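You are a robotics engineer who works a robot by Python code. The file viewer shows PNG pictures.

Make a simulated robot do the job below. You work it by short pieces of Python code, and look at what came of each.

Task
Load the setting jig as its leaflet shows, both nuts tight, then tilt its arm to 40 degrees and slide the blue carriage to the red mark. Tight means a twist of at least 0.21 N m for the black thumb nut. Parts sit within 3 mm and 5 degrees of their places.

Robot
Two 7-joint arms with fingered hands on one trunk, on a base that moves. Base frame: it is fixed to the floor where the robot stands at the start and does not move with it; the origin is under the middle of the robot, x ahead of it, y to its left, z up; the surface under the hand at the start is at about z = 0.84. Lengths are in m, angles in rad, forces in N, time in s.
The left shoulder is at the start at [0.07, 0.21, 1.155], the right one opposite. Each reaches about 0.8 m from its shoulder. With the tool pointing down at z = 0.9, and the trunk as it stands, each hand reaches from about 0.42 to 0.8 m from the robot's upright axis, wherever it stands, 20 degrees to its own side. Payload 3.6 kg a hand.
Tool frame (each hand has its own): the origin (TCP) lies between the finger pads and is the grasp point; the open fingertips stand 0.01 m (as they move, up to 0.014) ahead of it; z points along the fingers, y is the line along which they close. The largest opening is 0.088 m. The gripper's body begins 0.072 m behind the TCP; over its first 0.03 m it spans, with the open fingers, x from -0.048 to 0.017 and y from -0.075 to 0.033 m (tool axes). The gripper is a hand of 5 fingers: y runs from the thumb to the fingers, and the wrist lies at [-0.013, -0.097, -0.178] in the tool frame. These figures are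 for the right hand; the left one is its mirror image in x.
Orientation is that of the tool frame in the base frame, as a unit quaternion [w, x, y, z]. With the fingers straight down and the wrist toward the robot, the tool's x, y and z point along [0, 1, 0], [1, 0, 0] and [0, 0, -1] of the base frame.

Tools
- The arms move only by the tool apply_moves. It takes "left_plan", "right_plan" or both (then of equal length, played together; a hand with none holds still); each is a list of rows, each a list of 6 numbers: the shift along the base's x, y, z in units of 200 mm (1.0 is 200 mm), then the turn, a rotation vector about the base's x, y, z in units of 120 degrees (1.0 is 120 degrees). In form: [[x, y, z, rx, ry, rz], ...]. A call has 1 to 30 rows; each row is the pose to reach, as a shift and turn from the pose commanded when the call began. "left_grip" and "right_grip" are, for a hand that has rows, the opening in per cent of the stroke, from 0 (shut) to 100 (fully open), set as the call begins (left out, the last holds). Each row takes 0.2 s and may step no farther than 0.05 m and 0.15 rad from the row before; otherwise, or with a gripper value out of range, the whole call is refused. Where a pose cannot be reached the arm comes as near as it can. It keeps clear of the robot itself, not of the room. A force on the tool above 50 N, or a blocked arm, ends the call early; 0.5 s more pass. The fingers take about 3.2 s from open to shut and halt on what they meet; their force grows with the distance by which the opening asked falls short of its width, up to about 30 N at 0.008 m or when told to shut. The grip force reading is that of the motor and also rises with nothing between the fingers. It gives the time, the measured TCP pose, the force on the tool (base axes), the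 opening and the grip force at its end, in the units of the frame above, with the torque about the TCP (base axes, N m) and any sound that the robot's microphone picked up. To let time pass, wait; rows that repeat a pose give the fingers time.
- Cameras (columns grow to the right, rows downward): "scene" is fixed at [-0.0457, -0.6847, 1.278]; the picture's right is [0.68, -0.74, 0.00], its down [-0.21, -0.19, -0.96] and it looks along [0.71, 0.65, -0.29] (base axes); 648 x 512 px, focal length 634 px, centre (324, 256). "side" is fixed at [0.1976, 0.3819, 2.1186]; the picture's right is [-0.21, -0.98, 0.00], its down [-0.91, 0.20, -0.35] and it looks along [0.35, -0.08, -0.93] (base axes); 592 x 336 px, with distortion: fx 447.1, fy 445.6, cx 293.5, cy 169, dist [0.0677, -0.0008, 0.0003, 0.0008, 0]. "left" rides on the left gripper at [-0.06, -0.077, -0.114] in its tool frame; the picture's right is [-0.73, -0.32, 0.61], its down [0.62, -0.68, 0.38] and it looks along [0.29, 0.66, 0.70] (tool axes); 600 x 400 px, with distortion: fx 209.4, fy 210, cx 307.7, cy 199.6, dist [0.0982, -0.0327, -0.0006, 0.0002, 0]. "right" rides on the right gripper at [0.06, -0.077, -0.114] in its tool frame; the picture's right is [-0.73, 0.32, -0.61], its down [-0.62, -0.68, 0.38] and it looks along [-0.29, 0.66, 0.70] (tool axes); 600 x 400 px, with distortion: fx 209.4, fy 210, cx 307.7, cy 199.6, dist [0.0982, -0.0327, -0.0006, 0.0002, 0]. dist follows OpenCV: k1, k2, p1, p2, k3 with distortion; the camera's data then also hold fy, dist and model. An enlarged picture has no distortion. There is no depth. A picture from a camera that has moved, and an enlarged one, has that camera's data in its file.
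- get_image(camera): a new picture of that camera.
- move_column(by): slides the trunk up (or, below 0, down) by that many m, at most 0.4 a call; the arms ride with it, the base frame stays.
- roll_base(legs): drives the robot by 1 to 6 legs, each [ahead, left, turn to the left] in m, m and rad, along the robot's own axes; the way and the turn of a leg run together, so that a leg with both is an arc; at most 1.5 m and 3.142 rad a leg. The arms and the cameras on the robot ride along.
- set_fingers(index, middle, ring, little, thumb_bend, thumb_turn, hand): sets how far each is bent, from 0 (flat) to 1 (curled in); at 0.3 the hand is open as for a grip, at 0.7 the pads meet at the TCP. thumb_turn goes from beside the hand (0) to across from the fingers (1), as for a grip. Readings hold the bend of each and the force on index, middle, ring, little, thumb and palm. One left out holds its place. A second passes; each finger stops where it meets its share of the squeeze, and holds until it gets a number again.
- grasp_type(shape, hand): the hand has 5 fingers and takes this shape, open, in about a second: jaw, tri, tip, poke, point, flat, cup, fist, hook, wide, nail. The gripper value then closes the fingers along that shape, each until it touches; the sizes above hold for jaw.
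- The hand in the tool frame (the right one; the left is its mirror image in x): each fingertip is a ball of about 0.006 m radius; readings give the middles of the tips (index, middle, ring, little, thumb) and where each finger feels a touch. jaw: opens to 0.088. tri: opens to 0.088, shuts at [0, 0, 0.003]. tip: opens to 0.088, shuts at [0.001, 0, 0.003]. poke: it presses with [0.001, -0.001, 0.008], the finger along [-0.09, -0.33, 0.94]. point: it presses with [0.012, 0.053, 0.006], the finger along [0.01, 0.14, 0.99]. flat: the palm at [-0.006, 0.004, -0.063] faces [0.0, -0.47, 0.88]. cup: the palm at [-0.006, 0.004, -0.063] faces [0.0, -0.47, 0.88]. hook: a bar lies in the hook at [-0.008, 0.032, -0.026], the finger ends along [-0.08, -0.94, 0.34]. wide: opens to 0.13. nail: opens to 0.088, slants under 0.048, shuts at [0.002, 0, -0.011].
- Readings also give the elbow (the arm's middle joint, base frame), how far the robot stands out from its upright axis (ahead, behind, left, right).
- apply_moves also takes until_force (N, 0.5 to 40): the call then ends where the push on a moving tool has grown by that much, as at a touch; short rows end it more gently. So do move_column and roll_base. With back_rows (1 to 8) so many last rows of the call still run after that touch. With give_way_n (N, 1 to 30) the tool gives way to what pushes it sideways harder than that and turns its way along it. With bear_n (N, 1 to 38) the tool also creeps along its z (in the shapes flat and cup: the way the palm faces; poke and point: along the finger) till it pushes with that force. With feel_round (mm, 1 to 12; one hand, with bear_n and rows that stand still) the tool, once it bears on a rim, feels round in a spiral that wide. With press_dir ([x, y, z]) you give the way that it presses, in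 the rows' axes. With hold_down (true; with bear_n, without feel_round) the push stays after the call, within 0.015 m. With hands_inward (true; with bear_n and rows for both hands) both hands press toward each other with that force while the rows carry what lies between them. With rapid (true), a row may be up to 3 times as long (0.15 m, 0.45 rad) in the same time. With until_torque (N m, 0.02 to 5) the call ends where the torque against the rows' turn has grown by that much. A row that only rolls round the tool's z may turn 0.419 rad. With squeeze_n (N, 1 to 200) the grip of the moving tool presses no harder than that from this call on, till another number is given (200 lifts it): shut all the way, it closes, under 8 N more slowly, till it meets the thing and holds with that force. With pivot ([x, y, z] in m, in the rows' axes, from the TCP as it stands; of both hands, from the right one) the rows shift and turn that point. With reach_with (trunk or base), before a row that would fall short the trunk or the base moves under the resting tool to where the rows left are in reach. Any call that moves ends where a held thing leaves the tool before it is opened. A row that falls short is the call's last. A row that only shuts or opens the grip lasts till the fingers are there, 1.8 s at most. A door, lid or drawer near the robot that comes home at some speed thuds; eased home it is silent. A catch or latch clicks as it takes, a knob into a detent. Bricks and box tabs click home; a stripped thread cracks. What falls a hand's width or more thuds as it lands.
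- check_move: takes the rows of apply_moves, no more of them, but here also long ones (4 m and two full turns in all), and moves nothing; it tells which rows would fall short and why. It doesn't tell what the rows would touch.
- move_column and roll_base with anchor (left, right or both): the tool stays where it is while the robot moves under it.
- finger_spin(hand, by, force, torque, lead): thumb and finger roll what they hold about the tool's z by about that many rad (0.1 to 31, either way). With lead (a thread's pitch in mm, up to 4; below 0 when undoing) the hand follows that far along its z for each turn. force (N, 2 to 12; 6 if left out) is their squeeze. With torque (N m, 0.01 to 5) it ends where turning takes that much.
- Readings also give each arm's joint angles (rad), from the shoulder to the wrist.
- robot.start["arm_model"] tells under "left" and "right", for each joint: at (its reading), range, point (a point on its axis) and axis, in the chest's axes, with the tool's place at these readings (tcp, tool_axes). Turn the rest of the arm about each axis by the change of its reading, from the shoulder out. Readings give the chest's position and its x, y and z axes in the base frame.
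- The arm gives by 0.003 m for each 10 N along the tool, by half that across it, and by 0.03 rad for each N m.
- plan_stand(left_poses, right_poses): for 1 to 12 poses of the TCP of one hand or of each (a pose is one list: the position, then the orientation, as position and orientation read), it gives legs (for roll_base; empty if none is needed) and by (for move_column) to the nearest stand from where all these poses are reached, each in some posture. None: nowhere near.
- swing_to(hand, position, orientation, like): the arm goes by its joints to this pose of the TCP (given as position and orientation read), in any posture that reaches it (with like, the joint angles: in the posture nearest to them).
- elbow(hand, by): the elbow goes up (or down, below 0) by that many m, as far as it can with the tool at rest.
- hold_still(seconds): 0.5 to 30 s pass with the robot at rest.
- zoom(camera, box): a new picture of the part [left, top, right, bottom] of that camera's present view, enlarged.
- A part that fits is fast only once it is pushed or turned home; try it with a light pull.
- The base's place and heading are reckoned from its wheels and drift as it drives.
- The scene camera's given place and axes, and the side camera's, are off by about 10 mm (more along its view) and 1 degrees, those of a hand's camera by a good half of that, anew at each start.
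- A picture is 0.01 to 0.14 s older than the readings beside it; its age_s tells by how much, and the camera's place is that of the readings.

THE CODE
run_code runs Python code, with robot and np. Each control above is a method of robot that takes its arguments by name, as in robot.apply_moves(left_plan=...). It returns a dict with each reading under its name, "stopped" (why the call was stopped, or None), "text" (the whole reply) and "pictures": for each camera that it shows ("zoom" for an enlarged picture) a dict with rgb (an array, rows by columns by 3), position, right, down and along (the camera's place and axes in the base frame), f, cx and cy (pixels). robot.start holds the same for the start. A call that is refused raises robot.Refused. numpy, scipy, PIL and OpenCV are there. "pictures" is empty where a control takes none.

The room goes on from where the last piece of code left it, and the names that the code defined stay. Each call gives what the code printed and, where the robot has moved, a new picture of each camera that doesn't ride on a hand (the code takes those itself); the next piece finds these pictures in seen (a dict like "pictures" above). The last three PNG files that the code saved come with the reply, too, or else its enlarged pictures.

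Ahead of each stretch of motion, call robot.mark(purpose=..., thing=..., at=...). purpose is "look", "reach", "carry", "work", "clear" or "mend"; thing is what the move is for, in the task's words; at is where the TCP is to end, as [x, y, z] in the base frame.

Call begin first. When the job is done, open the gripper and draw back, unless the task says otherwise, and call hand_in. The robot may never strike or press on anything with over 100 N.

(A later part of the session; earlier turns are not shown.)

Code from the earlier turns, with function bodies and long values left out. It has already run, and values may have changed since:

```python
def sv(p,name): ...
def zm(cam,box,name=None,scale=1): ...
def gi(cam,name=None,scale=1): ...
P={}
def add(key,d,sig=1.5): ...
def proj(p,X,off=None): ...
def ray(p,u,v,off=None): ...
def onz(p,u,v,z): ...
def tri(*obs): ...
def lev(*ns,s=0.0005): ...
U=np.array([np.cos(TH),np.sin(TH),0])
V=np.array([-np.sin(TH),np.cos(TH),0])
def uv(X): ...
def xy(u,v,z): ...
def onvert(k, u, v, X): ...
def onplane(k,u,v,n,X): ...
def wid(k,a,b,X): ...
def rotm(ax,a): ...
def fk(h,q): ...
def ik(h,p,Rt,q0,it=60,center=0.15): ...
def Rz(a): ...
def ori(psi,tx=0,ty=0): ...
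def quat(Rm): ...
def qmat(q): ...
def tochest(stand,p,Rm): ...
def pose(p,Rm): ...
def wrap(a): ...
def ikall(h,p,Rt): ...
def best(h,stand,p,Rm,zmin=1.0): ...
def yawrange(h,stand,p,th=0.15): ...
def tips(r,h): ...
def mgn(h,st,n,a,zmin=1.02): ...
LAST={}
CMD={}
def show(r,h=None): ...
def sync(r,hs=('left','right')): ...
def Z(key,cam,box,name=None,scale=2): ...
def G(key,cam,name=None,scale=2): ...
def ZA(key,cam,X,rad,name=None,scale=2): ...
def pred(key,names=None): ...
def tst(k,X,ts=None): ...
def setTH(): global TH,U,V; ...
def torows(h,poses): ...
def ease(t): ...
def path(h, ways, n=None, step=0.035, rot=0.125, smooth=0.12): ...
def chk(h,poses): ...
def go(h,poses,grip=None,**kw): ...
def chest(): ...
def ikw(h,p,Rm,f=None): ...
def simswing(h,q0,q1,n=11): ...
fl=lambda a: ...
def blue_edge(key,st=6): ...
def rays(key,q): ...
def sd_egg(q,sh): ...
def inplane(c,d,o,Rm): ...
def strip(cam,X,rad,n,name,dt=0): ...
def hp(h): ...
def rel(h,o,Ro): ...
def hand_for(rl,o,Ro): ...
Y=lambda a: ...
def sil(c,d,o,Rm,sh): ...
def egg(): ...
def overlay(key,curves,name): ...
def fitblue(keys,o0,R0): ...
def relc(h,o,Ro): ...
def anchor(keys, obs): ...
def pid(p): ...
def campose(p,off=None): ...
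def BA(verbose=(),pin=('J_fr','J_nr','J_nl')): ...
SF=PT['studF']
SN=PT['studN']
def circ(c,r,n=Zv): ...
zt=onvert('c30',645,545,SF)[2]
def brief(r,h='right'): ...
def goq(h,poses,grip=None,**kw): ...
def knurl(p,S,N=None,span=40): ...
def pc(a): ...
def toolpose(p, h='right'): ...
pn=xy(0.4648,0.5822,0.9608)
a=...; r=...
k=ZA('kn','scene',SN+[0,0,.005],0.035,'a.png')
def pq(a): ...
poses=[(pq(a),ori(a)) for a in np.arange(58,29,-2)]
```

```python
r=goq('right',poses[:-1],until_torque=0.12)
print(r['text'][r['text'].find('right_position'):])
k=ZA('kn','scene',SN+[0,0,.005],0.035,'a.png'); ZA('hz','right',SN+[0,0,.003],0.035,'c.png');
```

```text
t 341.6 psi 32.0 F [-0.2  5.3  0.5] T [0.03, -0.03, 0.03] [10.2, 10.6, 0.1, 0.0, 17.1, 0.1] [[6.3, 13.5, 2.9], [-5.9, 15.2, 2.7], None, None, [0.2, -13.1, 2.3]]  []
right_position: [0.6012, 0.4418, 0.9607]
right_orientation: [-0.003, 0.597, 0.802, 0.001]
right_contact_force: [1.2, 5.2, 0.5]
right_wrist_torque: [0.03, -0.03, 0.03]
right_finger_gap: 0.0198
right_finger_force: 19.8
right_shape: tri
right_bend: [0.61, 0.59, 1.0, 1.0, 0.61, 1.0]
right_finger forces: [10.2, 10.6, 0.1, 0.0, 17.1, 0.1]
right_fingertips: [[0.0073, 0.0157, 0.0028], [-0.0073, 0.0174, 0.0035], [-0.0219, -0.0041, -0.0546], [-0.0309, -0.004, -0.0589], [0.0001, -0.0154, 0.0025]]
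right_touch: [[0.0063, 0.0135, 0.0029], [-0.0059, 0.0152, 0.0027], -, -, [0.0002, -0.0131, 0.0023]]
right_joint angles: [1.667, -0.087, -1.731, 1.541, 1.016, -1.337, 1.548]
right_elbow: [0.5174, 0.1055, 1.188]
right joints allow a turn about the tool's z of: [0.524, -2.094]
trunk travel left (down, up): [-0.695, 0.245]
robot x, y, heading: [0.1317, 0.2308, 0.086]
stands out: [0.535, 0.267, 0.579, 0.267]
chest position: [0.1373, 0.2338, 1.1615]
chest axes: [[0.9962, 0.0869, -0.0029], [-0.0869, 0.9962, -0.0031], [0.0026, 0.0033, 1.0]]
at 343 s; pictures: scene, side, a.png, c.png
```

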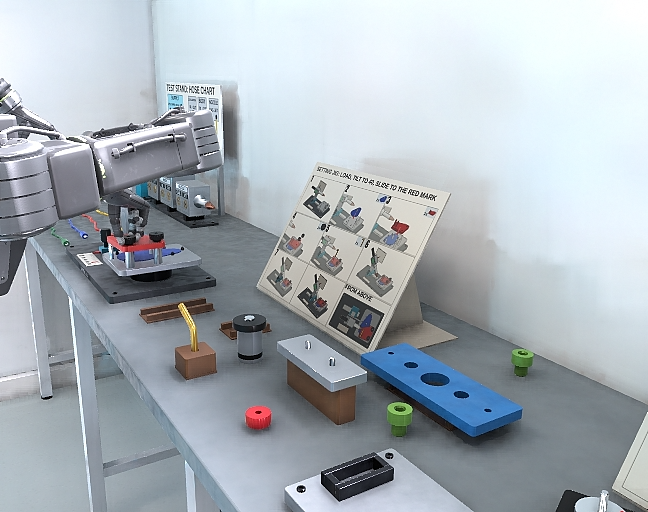

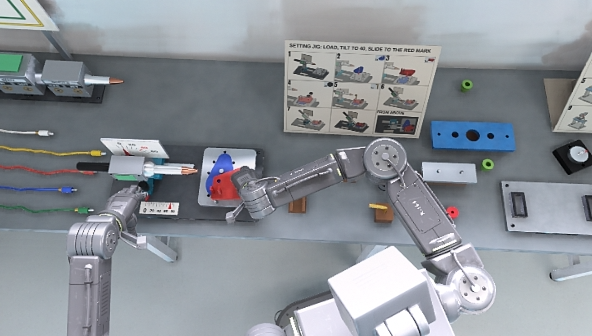

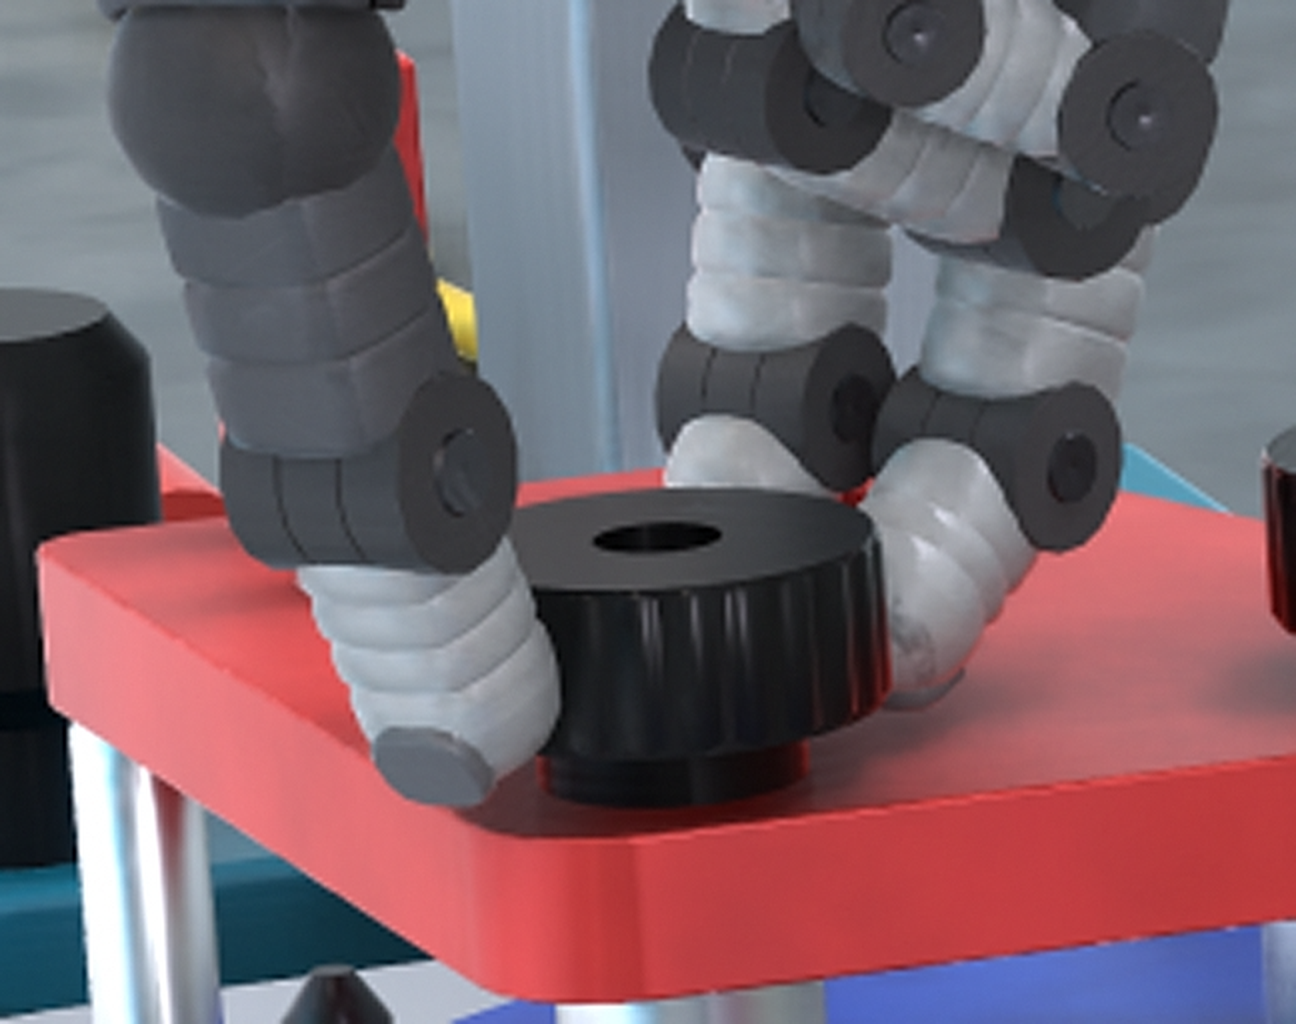

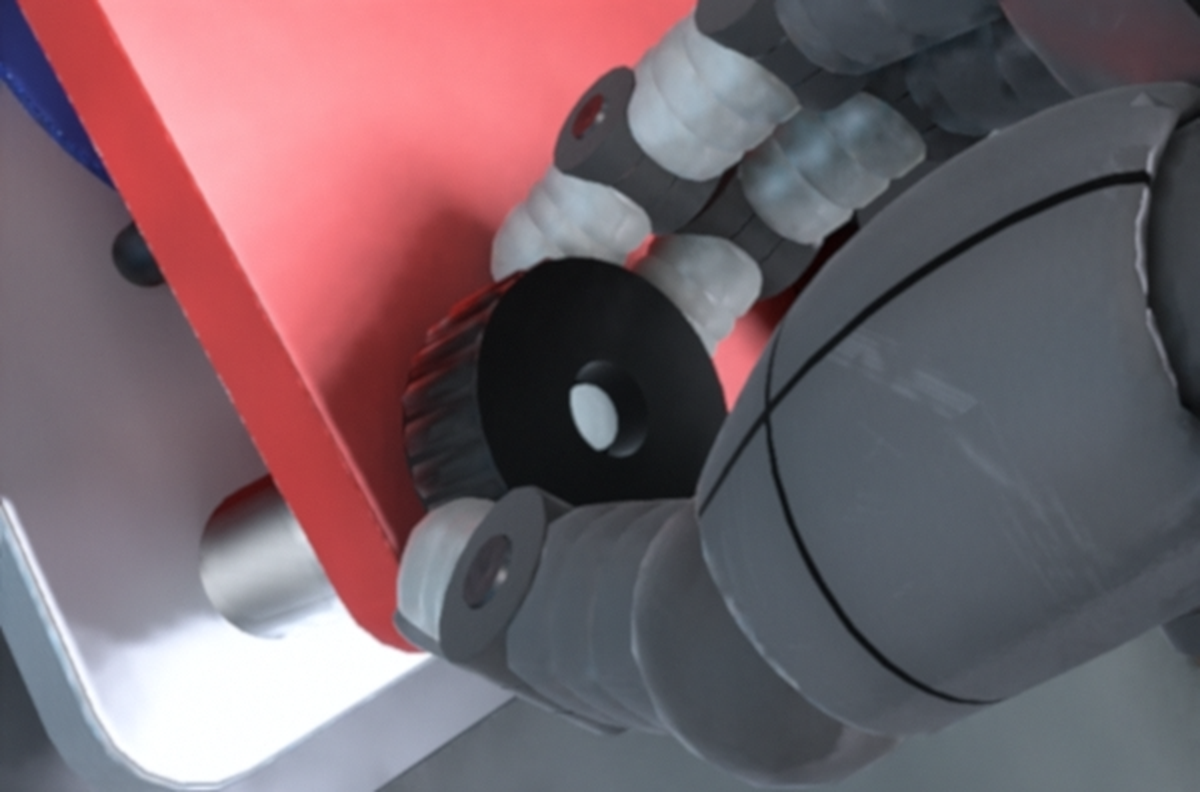

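```python
kA=ZA('kA','scene',(SN+SF)/2+[0,0,-.008],0.04,'a.png');
kB=ZA('kB','scene',SF+[0,0,-.012],0.02,'b.png');
kC=ZA('kC','scene',SN+[0,0,-.012],0.02,'c.png');
print(proj(kB,np.r_[SF[:2],zt]),proj(kC,np.r_[SN[:2],zt]),kB['f'],kC['f'],kA['f'])
print([ (k,p['cam'],p['stand'],round(p['f'])) for k,p in list(P.items())[-30:]])
```

```text
[629.1807 288.9913] [644.3487 283.9307] 10151.8 10151.8 8223.0
[('s33a', 'side', 1, 7072), ('s33', 'side', 1, 7072), ('r33', 'right', 1, 987), ('s34', 'side', 1, 7072), ('r34', 'right', 1, 987), ('l34', 'left', 1, 1874), ('s35', 'side', 1, 7072), ('r35', 'right', 1, 987), ('l35', 'left', 1, 1874), ('c35', 'scene', 1, 10152), ('r36', 'right', 1, 857), ('c36', 'scene', 1, 6046), ('r37', 'right', 1, 1064), ('c37', 'scene', 1, 10152), ('s37', 'side', 1, 5728), ('l37', 'left', 1, 1397), ('c38', 'scene', 1, 10152), ('s38', 'side', 1, 5728), ('c39', 'scene', 1, 10152), ('s39', 'side', 1, 5728), ('s40a', 'side', 1, 5728), ('s40', 'side', 1, 7072), ('kn', 'scene', 1, 9282), ('h', 'right', 1, 209), ('hz', 'right', 1, 857), ('sz', 'side', 1, 2915), ('sc', 'scene', 1, 8122), ('kA', 'scene', 1, 8223), ('kB', 'scene', 1, 10152), ('kC', 'scene', 1, 10152)]
at 347 s; pictures: a.png, b.png, c.png
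```

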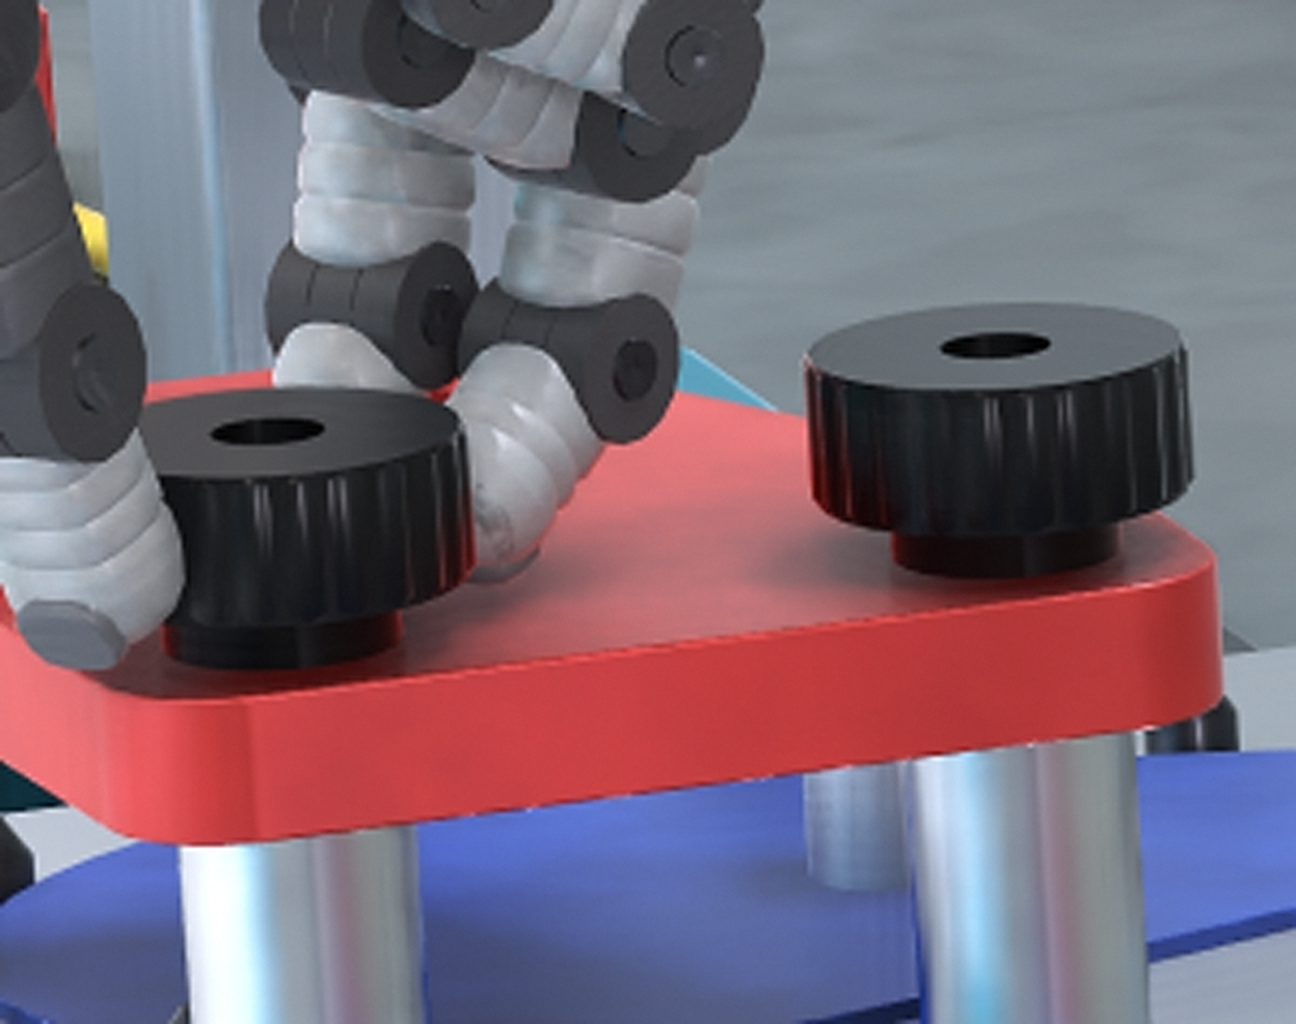

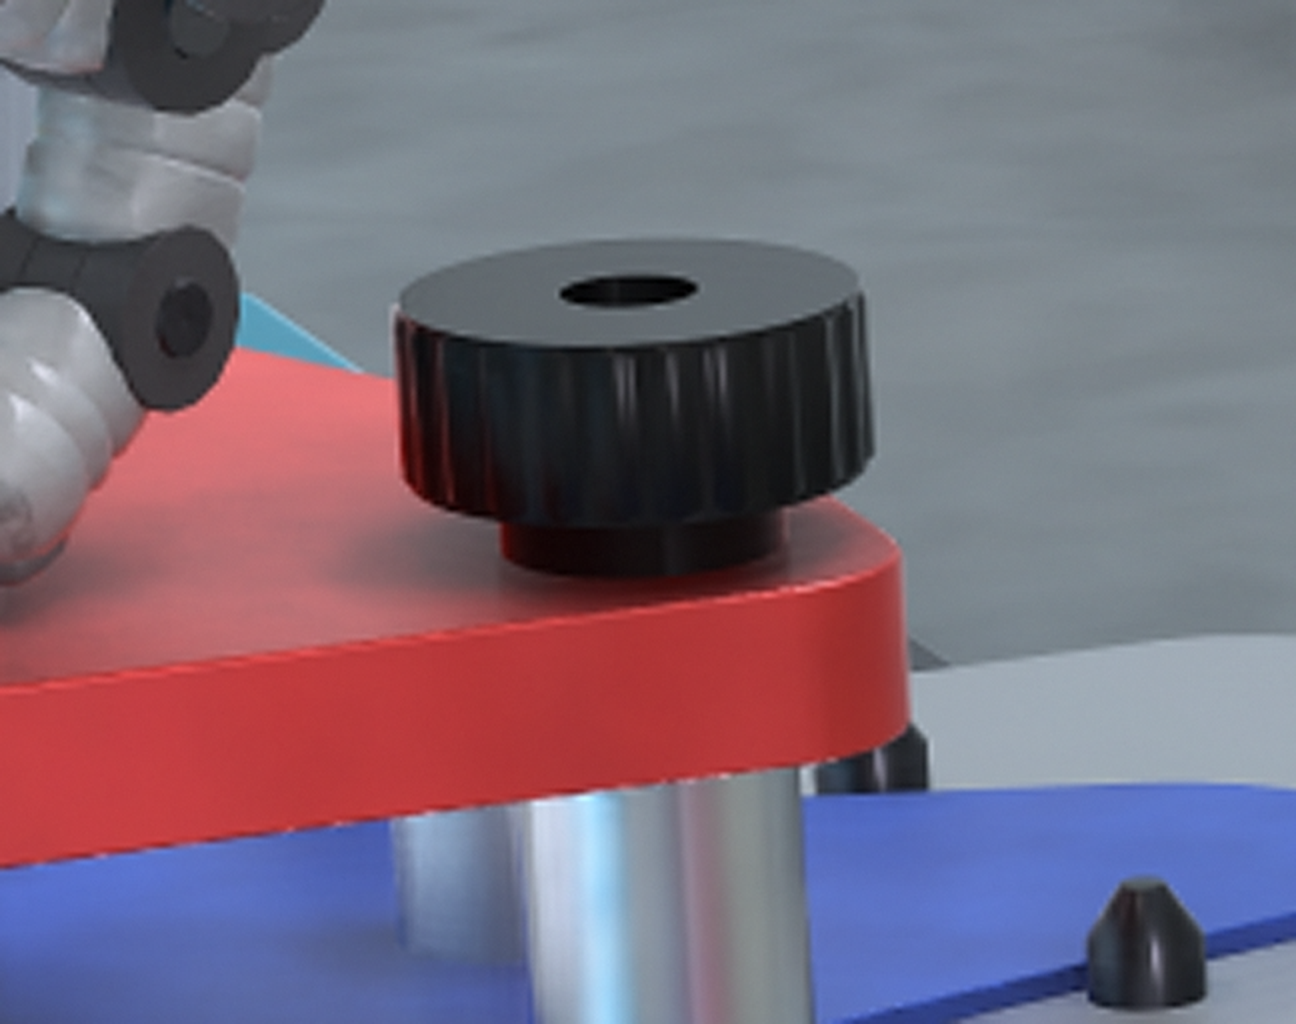

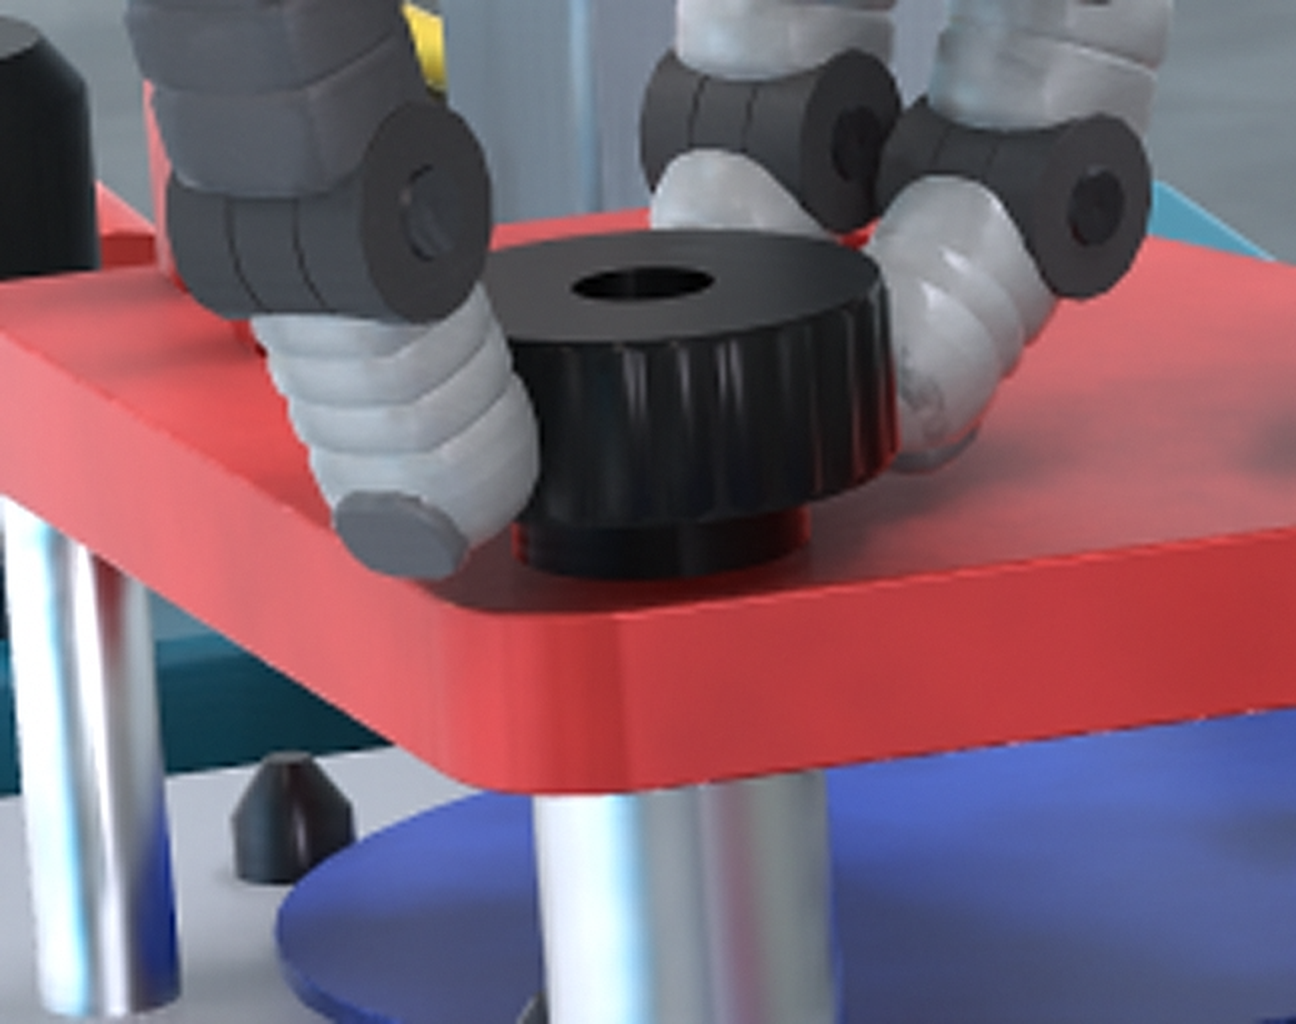

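```python
robot.mark(purpose='work',thing='black thumb nut (near)',at=list(map(float,pn)))
def pq(a): return pn+U*np.interp(a,[30,60,110],[-.0006,-.0006,0])+V*np.interp(a,[30,60,110],[.002,0.0013,0])
angs=[32,32,34,39,46,53,60,67,74,81,88,95,102,107,110]
r=go('right',[(pq(a),ori(a)) for a in angs],grip=40)
r=goq('right',[(pq(110),ori(110))],grip=0,squeeze_n=20)
print(r['right_fingertips'],r['right_bend'],r['right_finger_gap'],r['right_finger_force'])
k=ZA('kn1','scene',SN+[0,0,.005],0.035,'a.png');
```

```text
t 352.4 stopped: None
right uvz [0.4644 0.581  0.9601] psi 109.8 z [-0.002  -0.0069 -1.    ] F [0.6 0.9 0.2] T [ 0.01 -0.01  0.01] gap 0.0349 gf 0.0 [0.0, 0.0, 0.0, 0.0, 0.0, 0.0]
  q [1.485, 0.058, -1.513, 1.325, 1.689, -0.99, -0.36]
  | right joints allow a turn about the tool's z of: [1.92, -0.698]
  err mm [-0.4 -1.2 -0.7]
t 354.1 psi 109.8 F [ 0.1  0.8 -0.1] T [0.04, -0.02, 0.01] [7.1, 8.8, 0.0, 0.1, 14.2, 0.0] [[5.8, 12.7, 2.9], [-6.0, 15.1, 3.0], None, None, [0.3, -13.4, 1.9]]  []
[[0.0067, 0.0152, 0.003], [-0.0079, 0.0172, 0.0028], [-0.0214, -0.0065, -0.0505], [-0.0296, -0.0079, -0.056], [-0.0003, -0.017, 0.0017]] [0.61, 0.59, 0.99, 1.0, 0.61, 1.0] 0.0206 16.1
at 354 s; pictures: scene, side, a.png
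```

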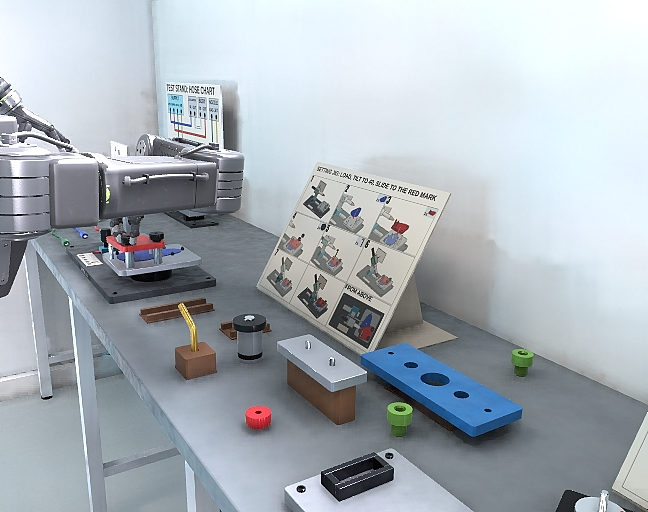

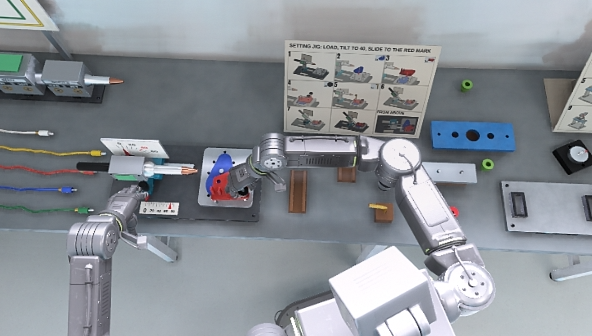

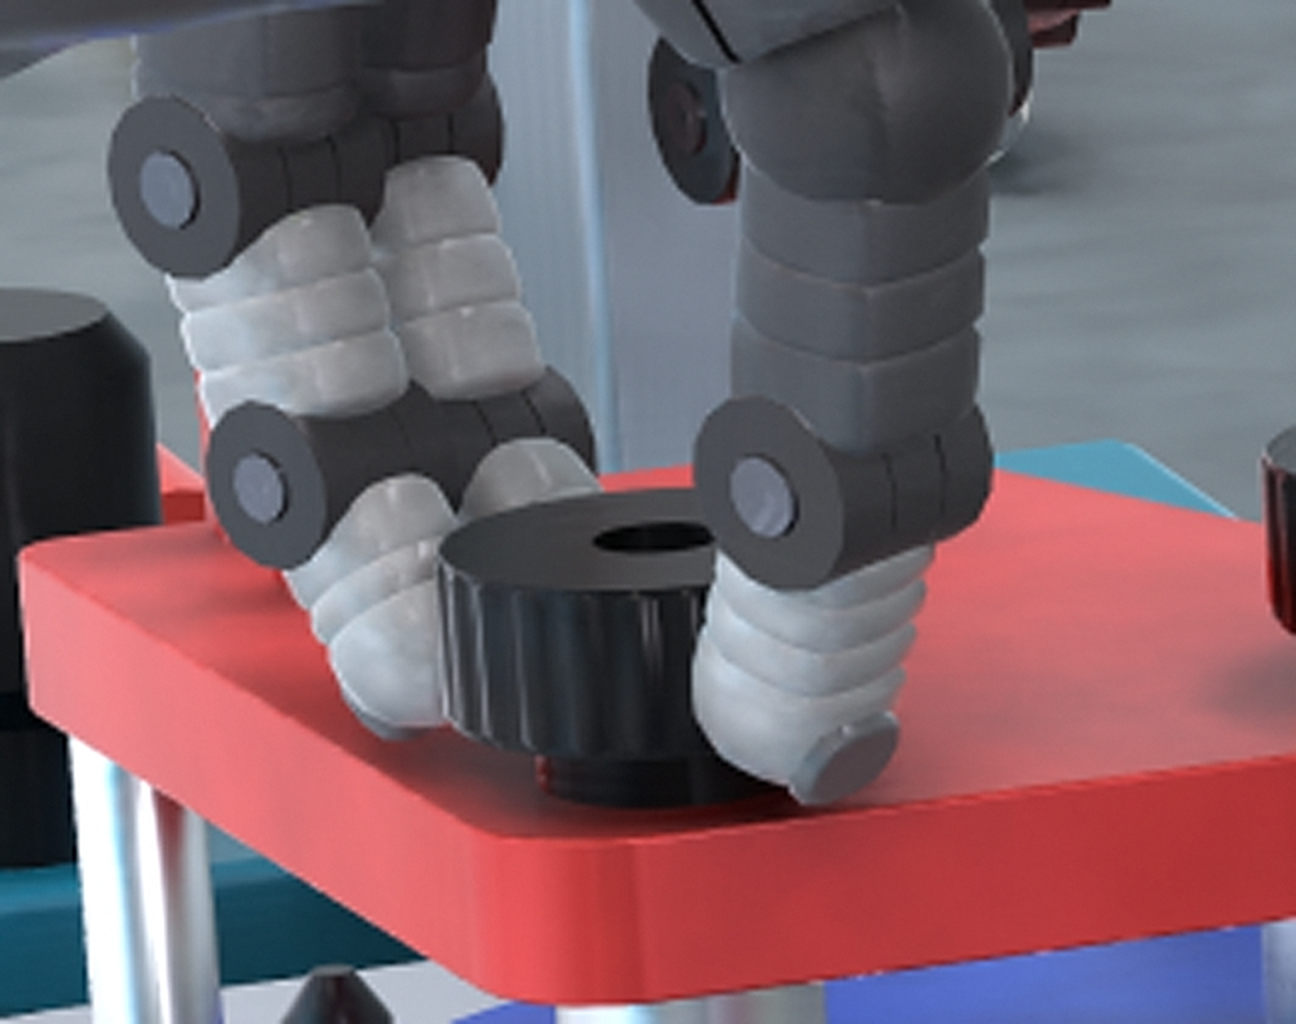

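```python
kf0=ZA('kf0','scene',SF+[0,0,.005],0.03); print('far knurl',knurl(kf0,SF,24))
poses=[(pq(a),ori(a)) for a in np.arange(108,49,-2)]
r=goq('right',poses,until_torque=0.12)
print(r['text'][r['text'].find('right_position'):])
k=ZA('kn2','scene',SN+[0,0,.005],0.035,'a.png'); ZA('hz','right',SN+[0,0,.003],0.035,'c.png');
```

```text
far knurl -7.1
t 363.7 psi 52.4 F [-3.3  4.1 -0.2] T [0.05, -0.03, 0.11] [8.5, 12.2, 0.0, 0.0, 17.1, 0.1] [[5.2, 12.4, 2.8], [-7.1, 15.7, 3.8], None, None, [-1.1, -12.2, 1.0]] stopped in row 30 (right hand): the torque grew by the amount asked; the commanded pose is now the measured one []
right_position: [0.5989, 0.4436, 0.9592]
right_orientation: [-0.002, 0.445, 0.895, 0.002]
right_contact_force: [-2.1, 4.8, -0.2]
right_wrist_torque: [0.05, -0.03, 0.11]
right_finger_gap: 0.0192
right_finger_force: 20.0
right_shape: tri
right_bend: [0.63, 0.58, 1.0, 1.0, 0.61, 1.0]
right_finger forces: [8.5, 12.2, 0.0, 0.0, 17.1, 0.1]
right_fingertips: [[0.0066, 0.0137, 0.004], [-0.0079, 0.0185, 0.0038], [-0.0216, -0.0037, -0.0548], [-0.0308, -0.0046, -0.0586], [0.0002, -0.0144, 0.0021]]
right_touch: [[0.0052, 0.0124, 0.0028], [-0.0071, 0.0157, 0.0038], -, -, [-0.0011, -0.0122, 0.001]]
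right_joint angles: [1.634, 0.005, -1.705, 1.593, 1.028, -1.129, 1.199]
right_elbow: [0.5237, 0.0795, 1.1747]
right joints allow a turn about the tool's z of: [0.873, -1.745]
trunk travel left (down, up): [-0.697, 0.243]
robot x, y, heading: [0.1317, 0.2308, 0.086]
stands out: [0.531, 0.267, 0.579, 0.267]
chest position: [0.1364, 0.2325, 1.1613]
chest axes: [[0.9962, 0.0867, -0.0024], [-0.0867, 0.9962, -0.003], [0.0022, 0.0032, 1.0]]
stopped in row 30 (right hand): the torque grew by the amount asked; the commanded pose is now the measured one
at 364 s; pictures: scene, side, a.png, c.png
```

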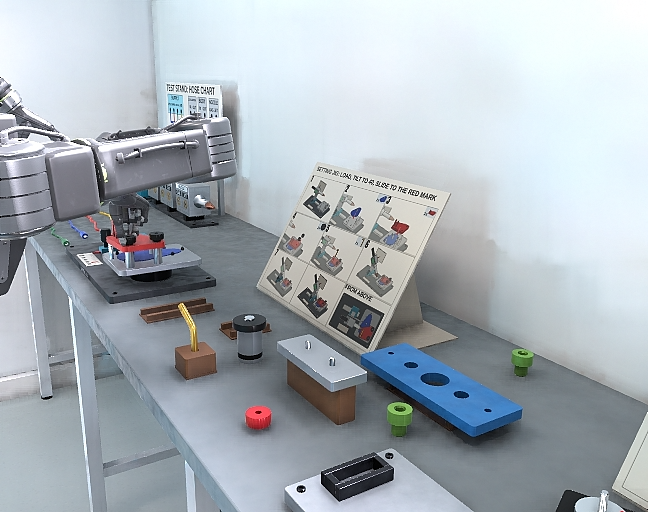

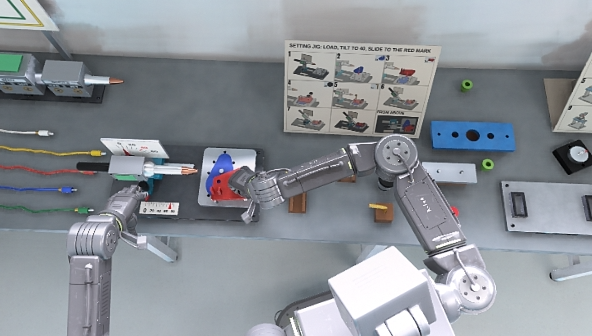

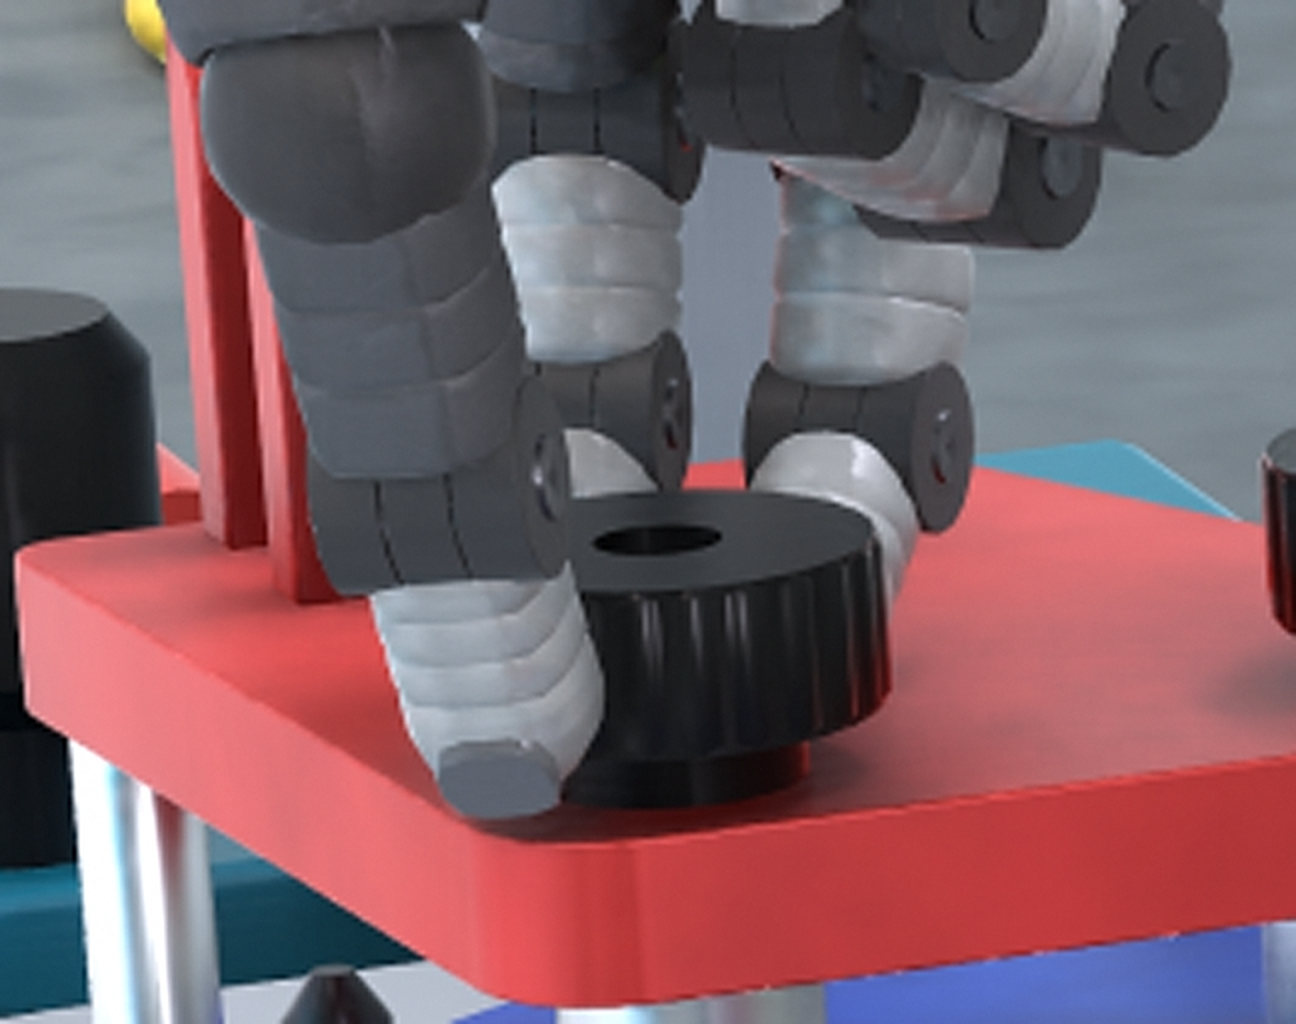

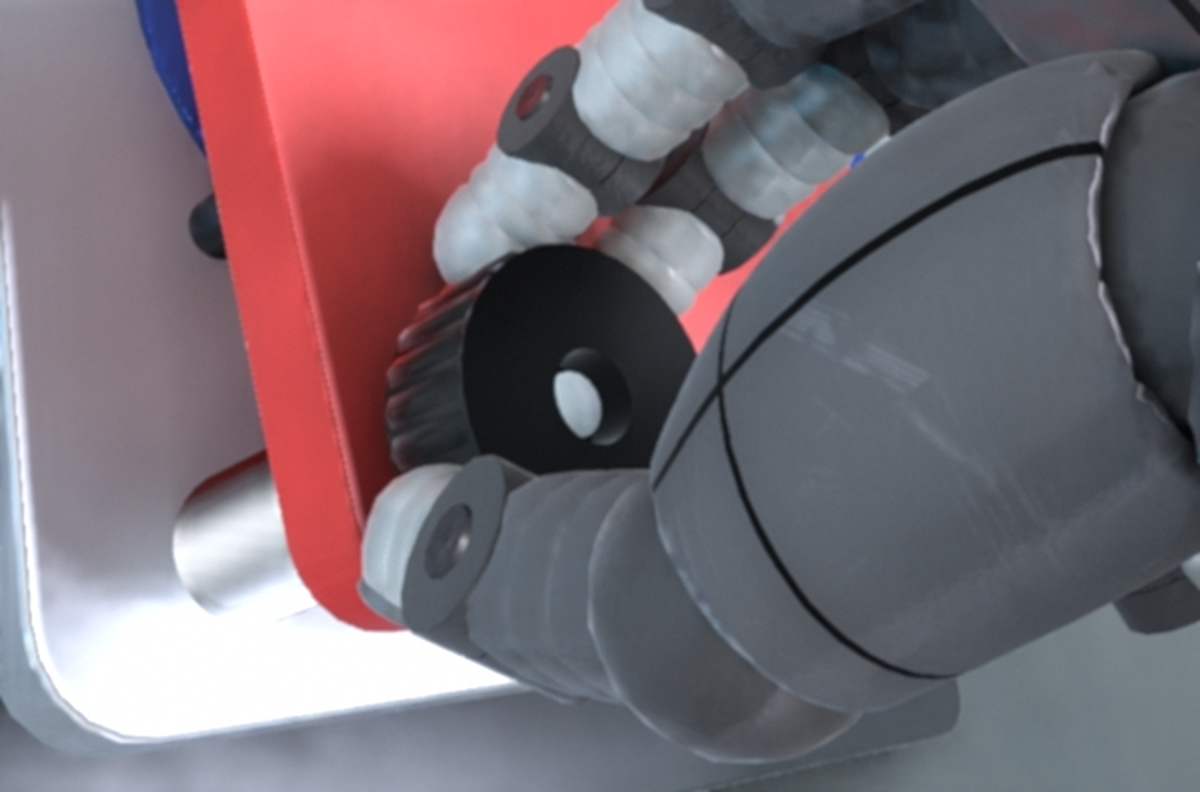

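```python
p0,R0=CMD['right']
for i in range(1,5):
    r=goq('right',[(p0,Rz(np.radians(-2.5*i))@R0)])
    th=r['right_touch'][4]
    if r['right_wrist_torque'][2]>=0.26 or r['stopped'] or th is None or abs(th[0])>.004: break
print(r['right_fingertips'])
k=ZA('kn3','scene',SN+[0,0,.005],0.035,'a.png');
```

```text
t 364.3 psi 50.3 F [-3.8  4.5  0.2] T [0.05, 0.0, 0.15] [8.7, 12.4, 0.0, 0.0, 17.4, 0.1] [[4.3, 11.4, 3.6], [-6.6, 15.9, 3.4], None, None, [-1.7, -11.2, 3.2]]  []
t 365.1 psi 47.8 F [-3.   3.5  0.9] T [0.0, -0.06, 0.18] [8.7, 12.1, 0.1, 0.0, 16.8, 0.0] [[5.4, 11.5, 2.9], [-6.3, 16.2, 3.4], None, None, [-0.8, -10.9, 1.3]]  []
t 365.8 psi 45.3 F [-3.7  4.1 -0.2] T [0.0, -0.01, 0.16] [8.8, 12.0, 0.0, 0.0, 17.0, 0.0] [[4.3, 12.1, 2.8], [-6.7, 15.8, 4.3], None, None, [-0.9, -11.8, 2.1]]  []
t 366.5 psi 42.8 F [-2.6  6.   1. ] T [0.03, -0.03, 0.18] [9.7, 12.7, 0.1, 0.1, 15.9, 0.1] [[4.4, 12.2, 2.7], [-6.9, 15.9, 4.3], None, None, [-0.8, -10.5, 1.6]]  []
[[0.0066, 0.0137, 0.004], [-0.0079, 0.0185, 0.0038], [-0.0216, -0.0037, -0.0548], [-0.0308, -0.0046, -0.0586], [-0.002, -0.0151, 0.003]]
at 366 s; pictures: scene, side, a.png
```

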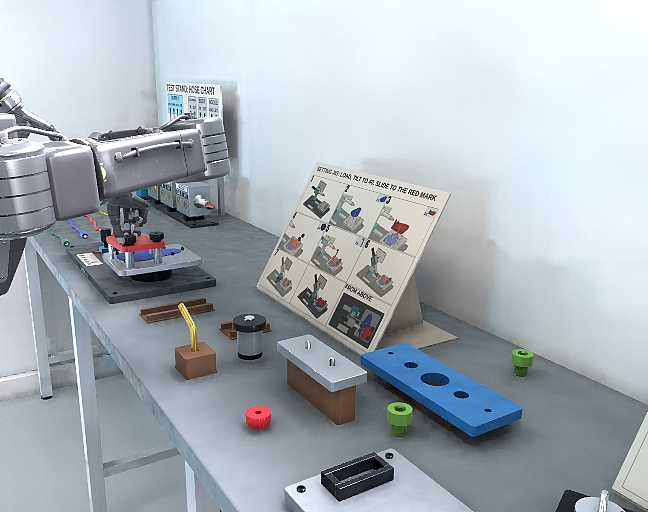

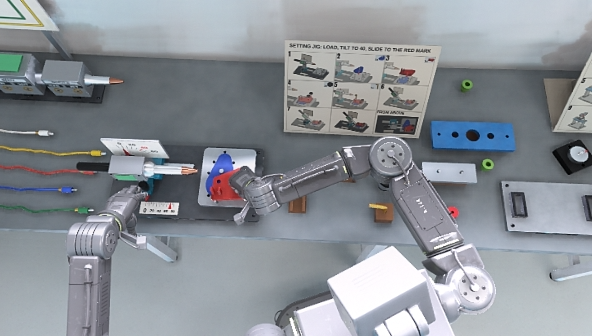

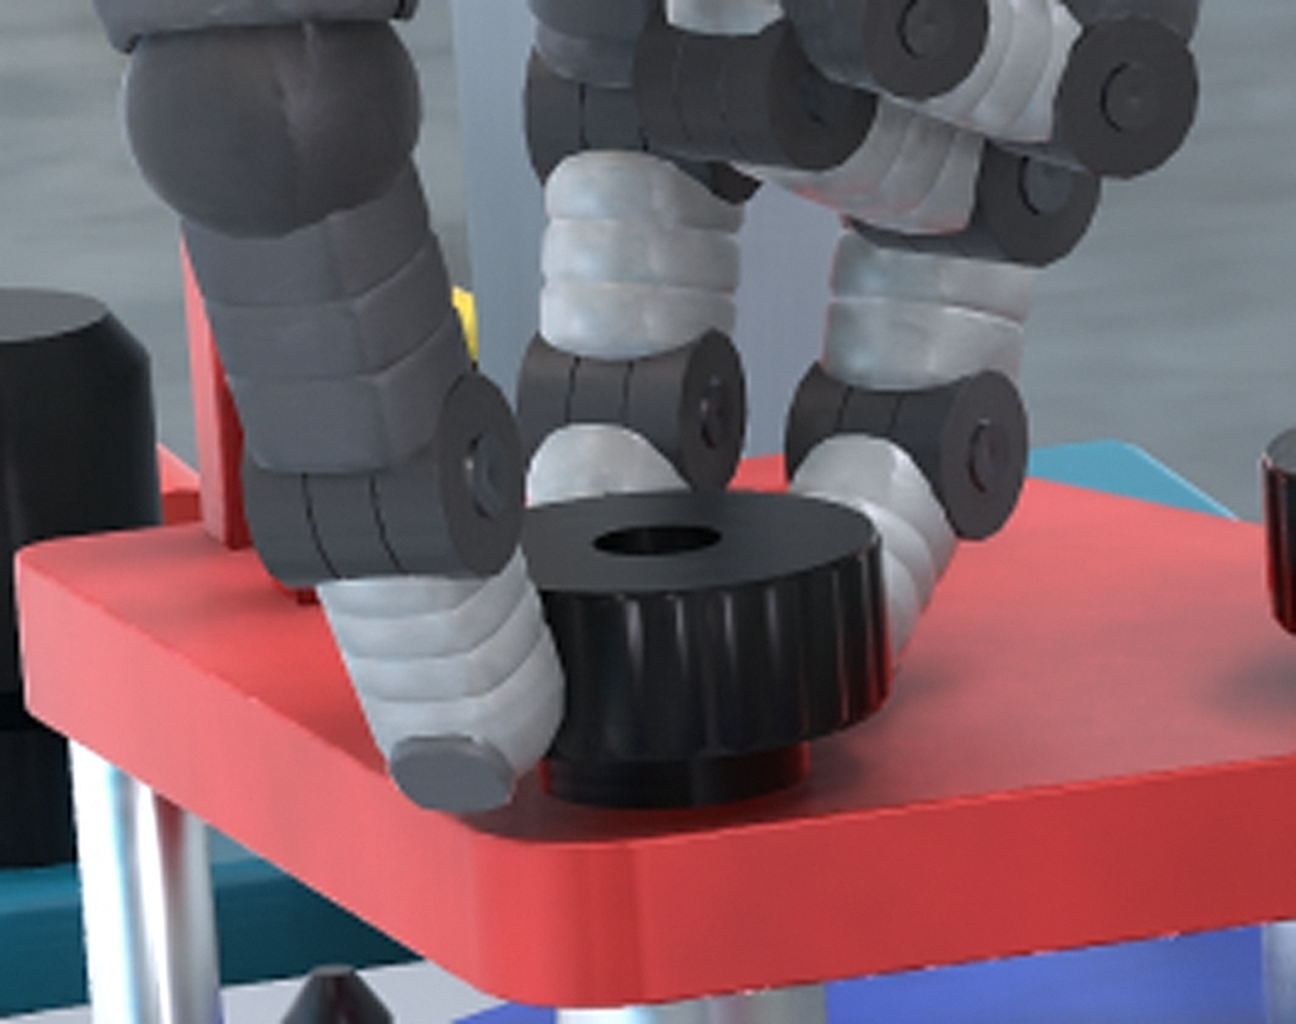

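```python
p0,R0=CMD['right']; p0=p0+V*0.0006-U*0.0004
c=robot.check_move(right_plan=torows('right',[(p0,Rz(np.radians(-4*i))@R0) for i in range(1,8)])); print(c['text'])
print(knurl(P['kn2'],SN,24,25),knurl(P['kn3'],SN,24,25))
if 'every row is in reach' in c['text']: N=7
else: N=3
for i in range(1,N+1):
    r=goq('right',[(p0,Rz(np.radians(-4*i))@R0)])
    th=r['right_touch'][4]
    if r['right_wrist_torque'][2]>=0.27 or r['stopped'] or th is None or abs(th[0])>.004: break
print(r['right_fingertips'])
k=ZA('kn4','scene',SN+[0,0,.005],0.035,'a.png'); print(knurl(k,SN,24,25))
```

```text
every row is in reach
right fingertips at the last pose, as now bent (base frame): [[0.613, 0.449, 0.957], [0.618, 0.434, 0.956], [0.594, 0.421, 1.015], [0.593, 0.411, 1.019], [0.584, 0.441, 0.958]]
-6.4 1.4
t 367.1 psi 38.5 F [-1.7  6.3  0. ] T [0.02, 0.0, 0.16] [10.3, 12.5, 0.0, 0.1, 16.5, 0.0] [[4.4, 11.6, 3.5], [-5.9, 16.3, 3.9], None, None, [-0.7, -10.7, 2.2]]  []
t 368.0 psi 34.7 F [-1.7  6.8  1.4] T [0.02, 0.0, 0.22] [8.9, 13.1, 0.0, 0.1, 16.0, 0.1] [[4.8, 12.0, 2.3], [-7.8, 15.8, 4.1], None, None, [-0.7, -10.4, 2.5]]  []
t 368.8 psi 30.5 F [-0.1 12.2  0. ] T [-0.03, -0.08, 0.14] [5.1, 11.4, 0.1, 0.1, 11.1, 0.0] [[3.6, 8.4, 2.5], [-8.5, 14.4, 2.9], None, None, [7.6, -1.8, -1.5]]  []
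[[0.0071, 0.0108, 0.0021], [-0.0079, 0.0179, 0.0032], [-0.0216, -0.0037, -0.0548], [-0.0308, -0.0046, -0.0586], [0.0099, -0.0046, -0.0011]]
-6.7
at 369 s; pictures: scene, side, a.png
```

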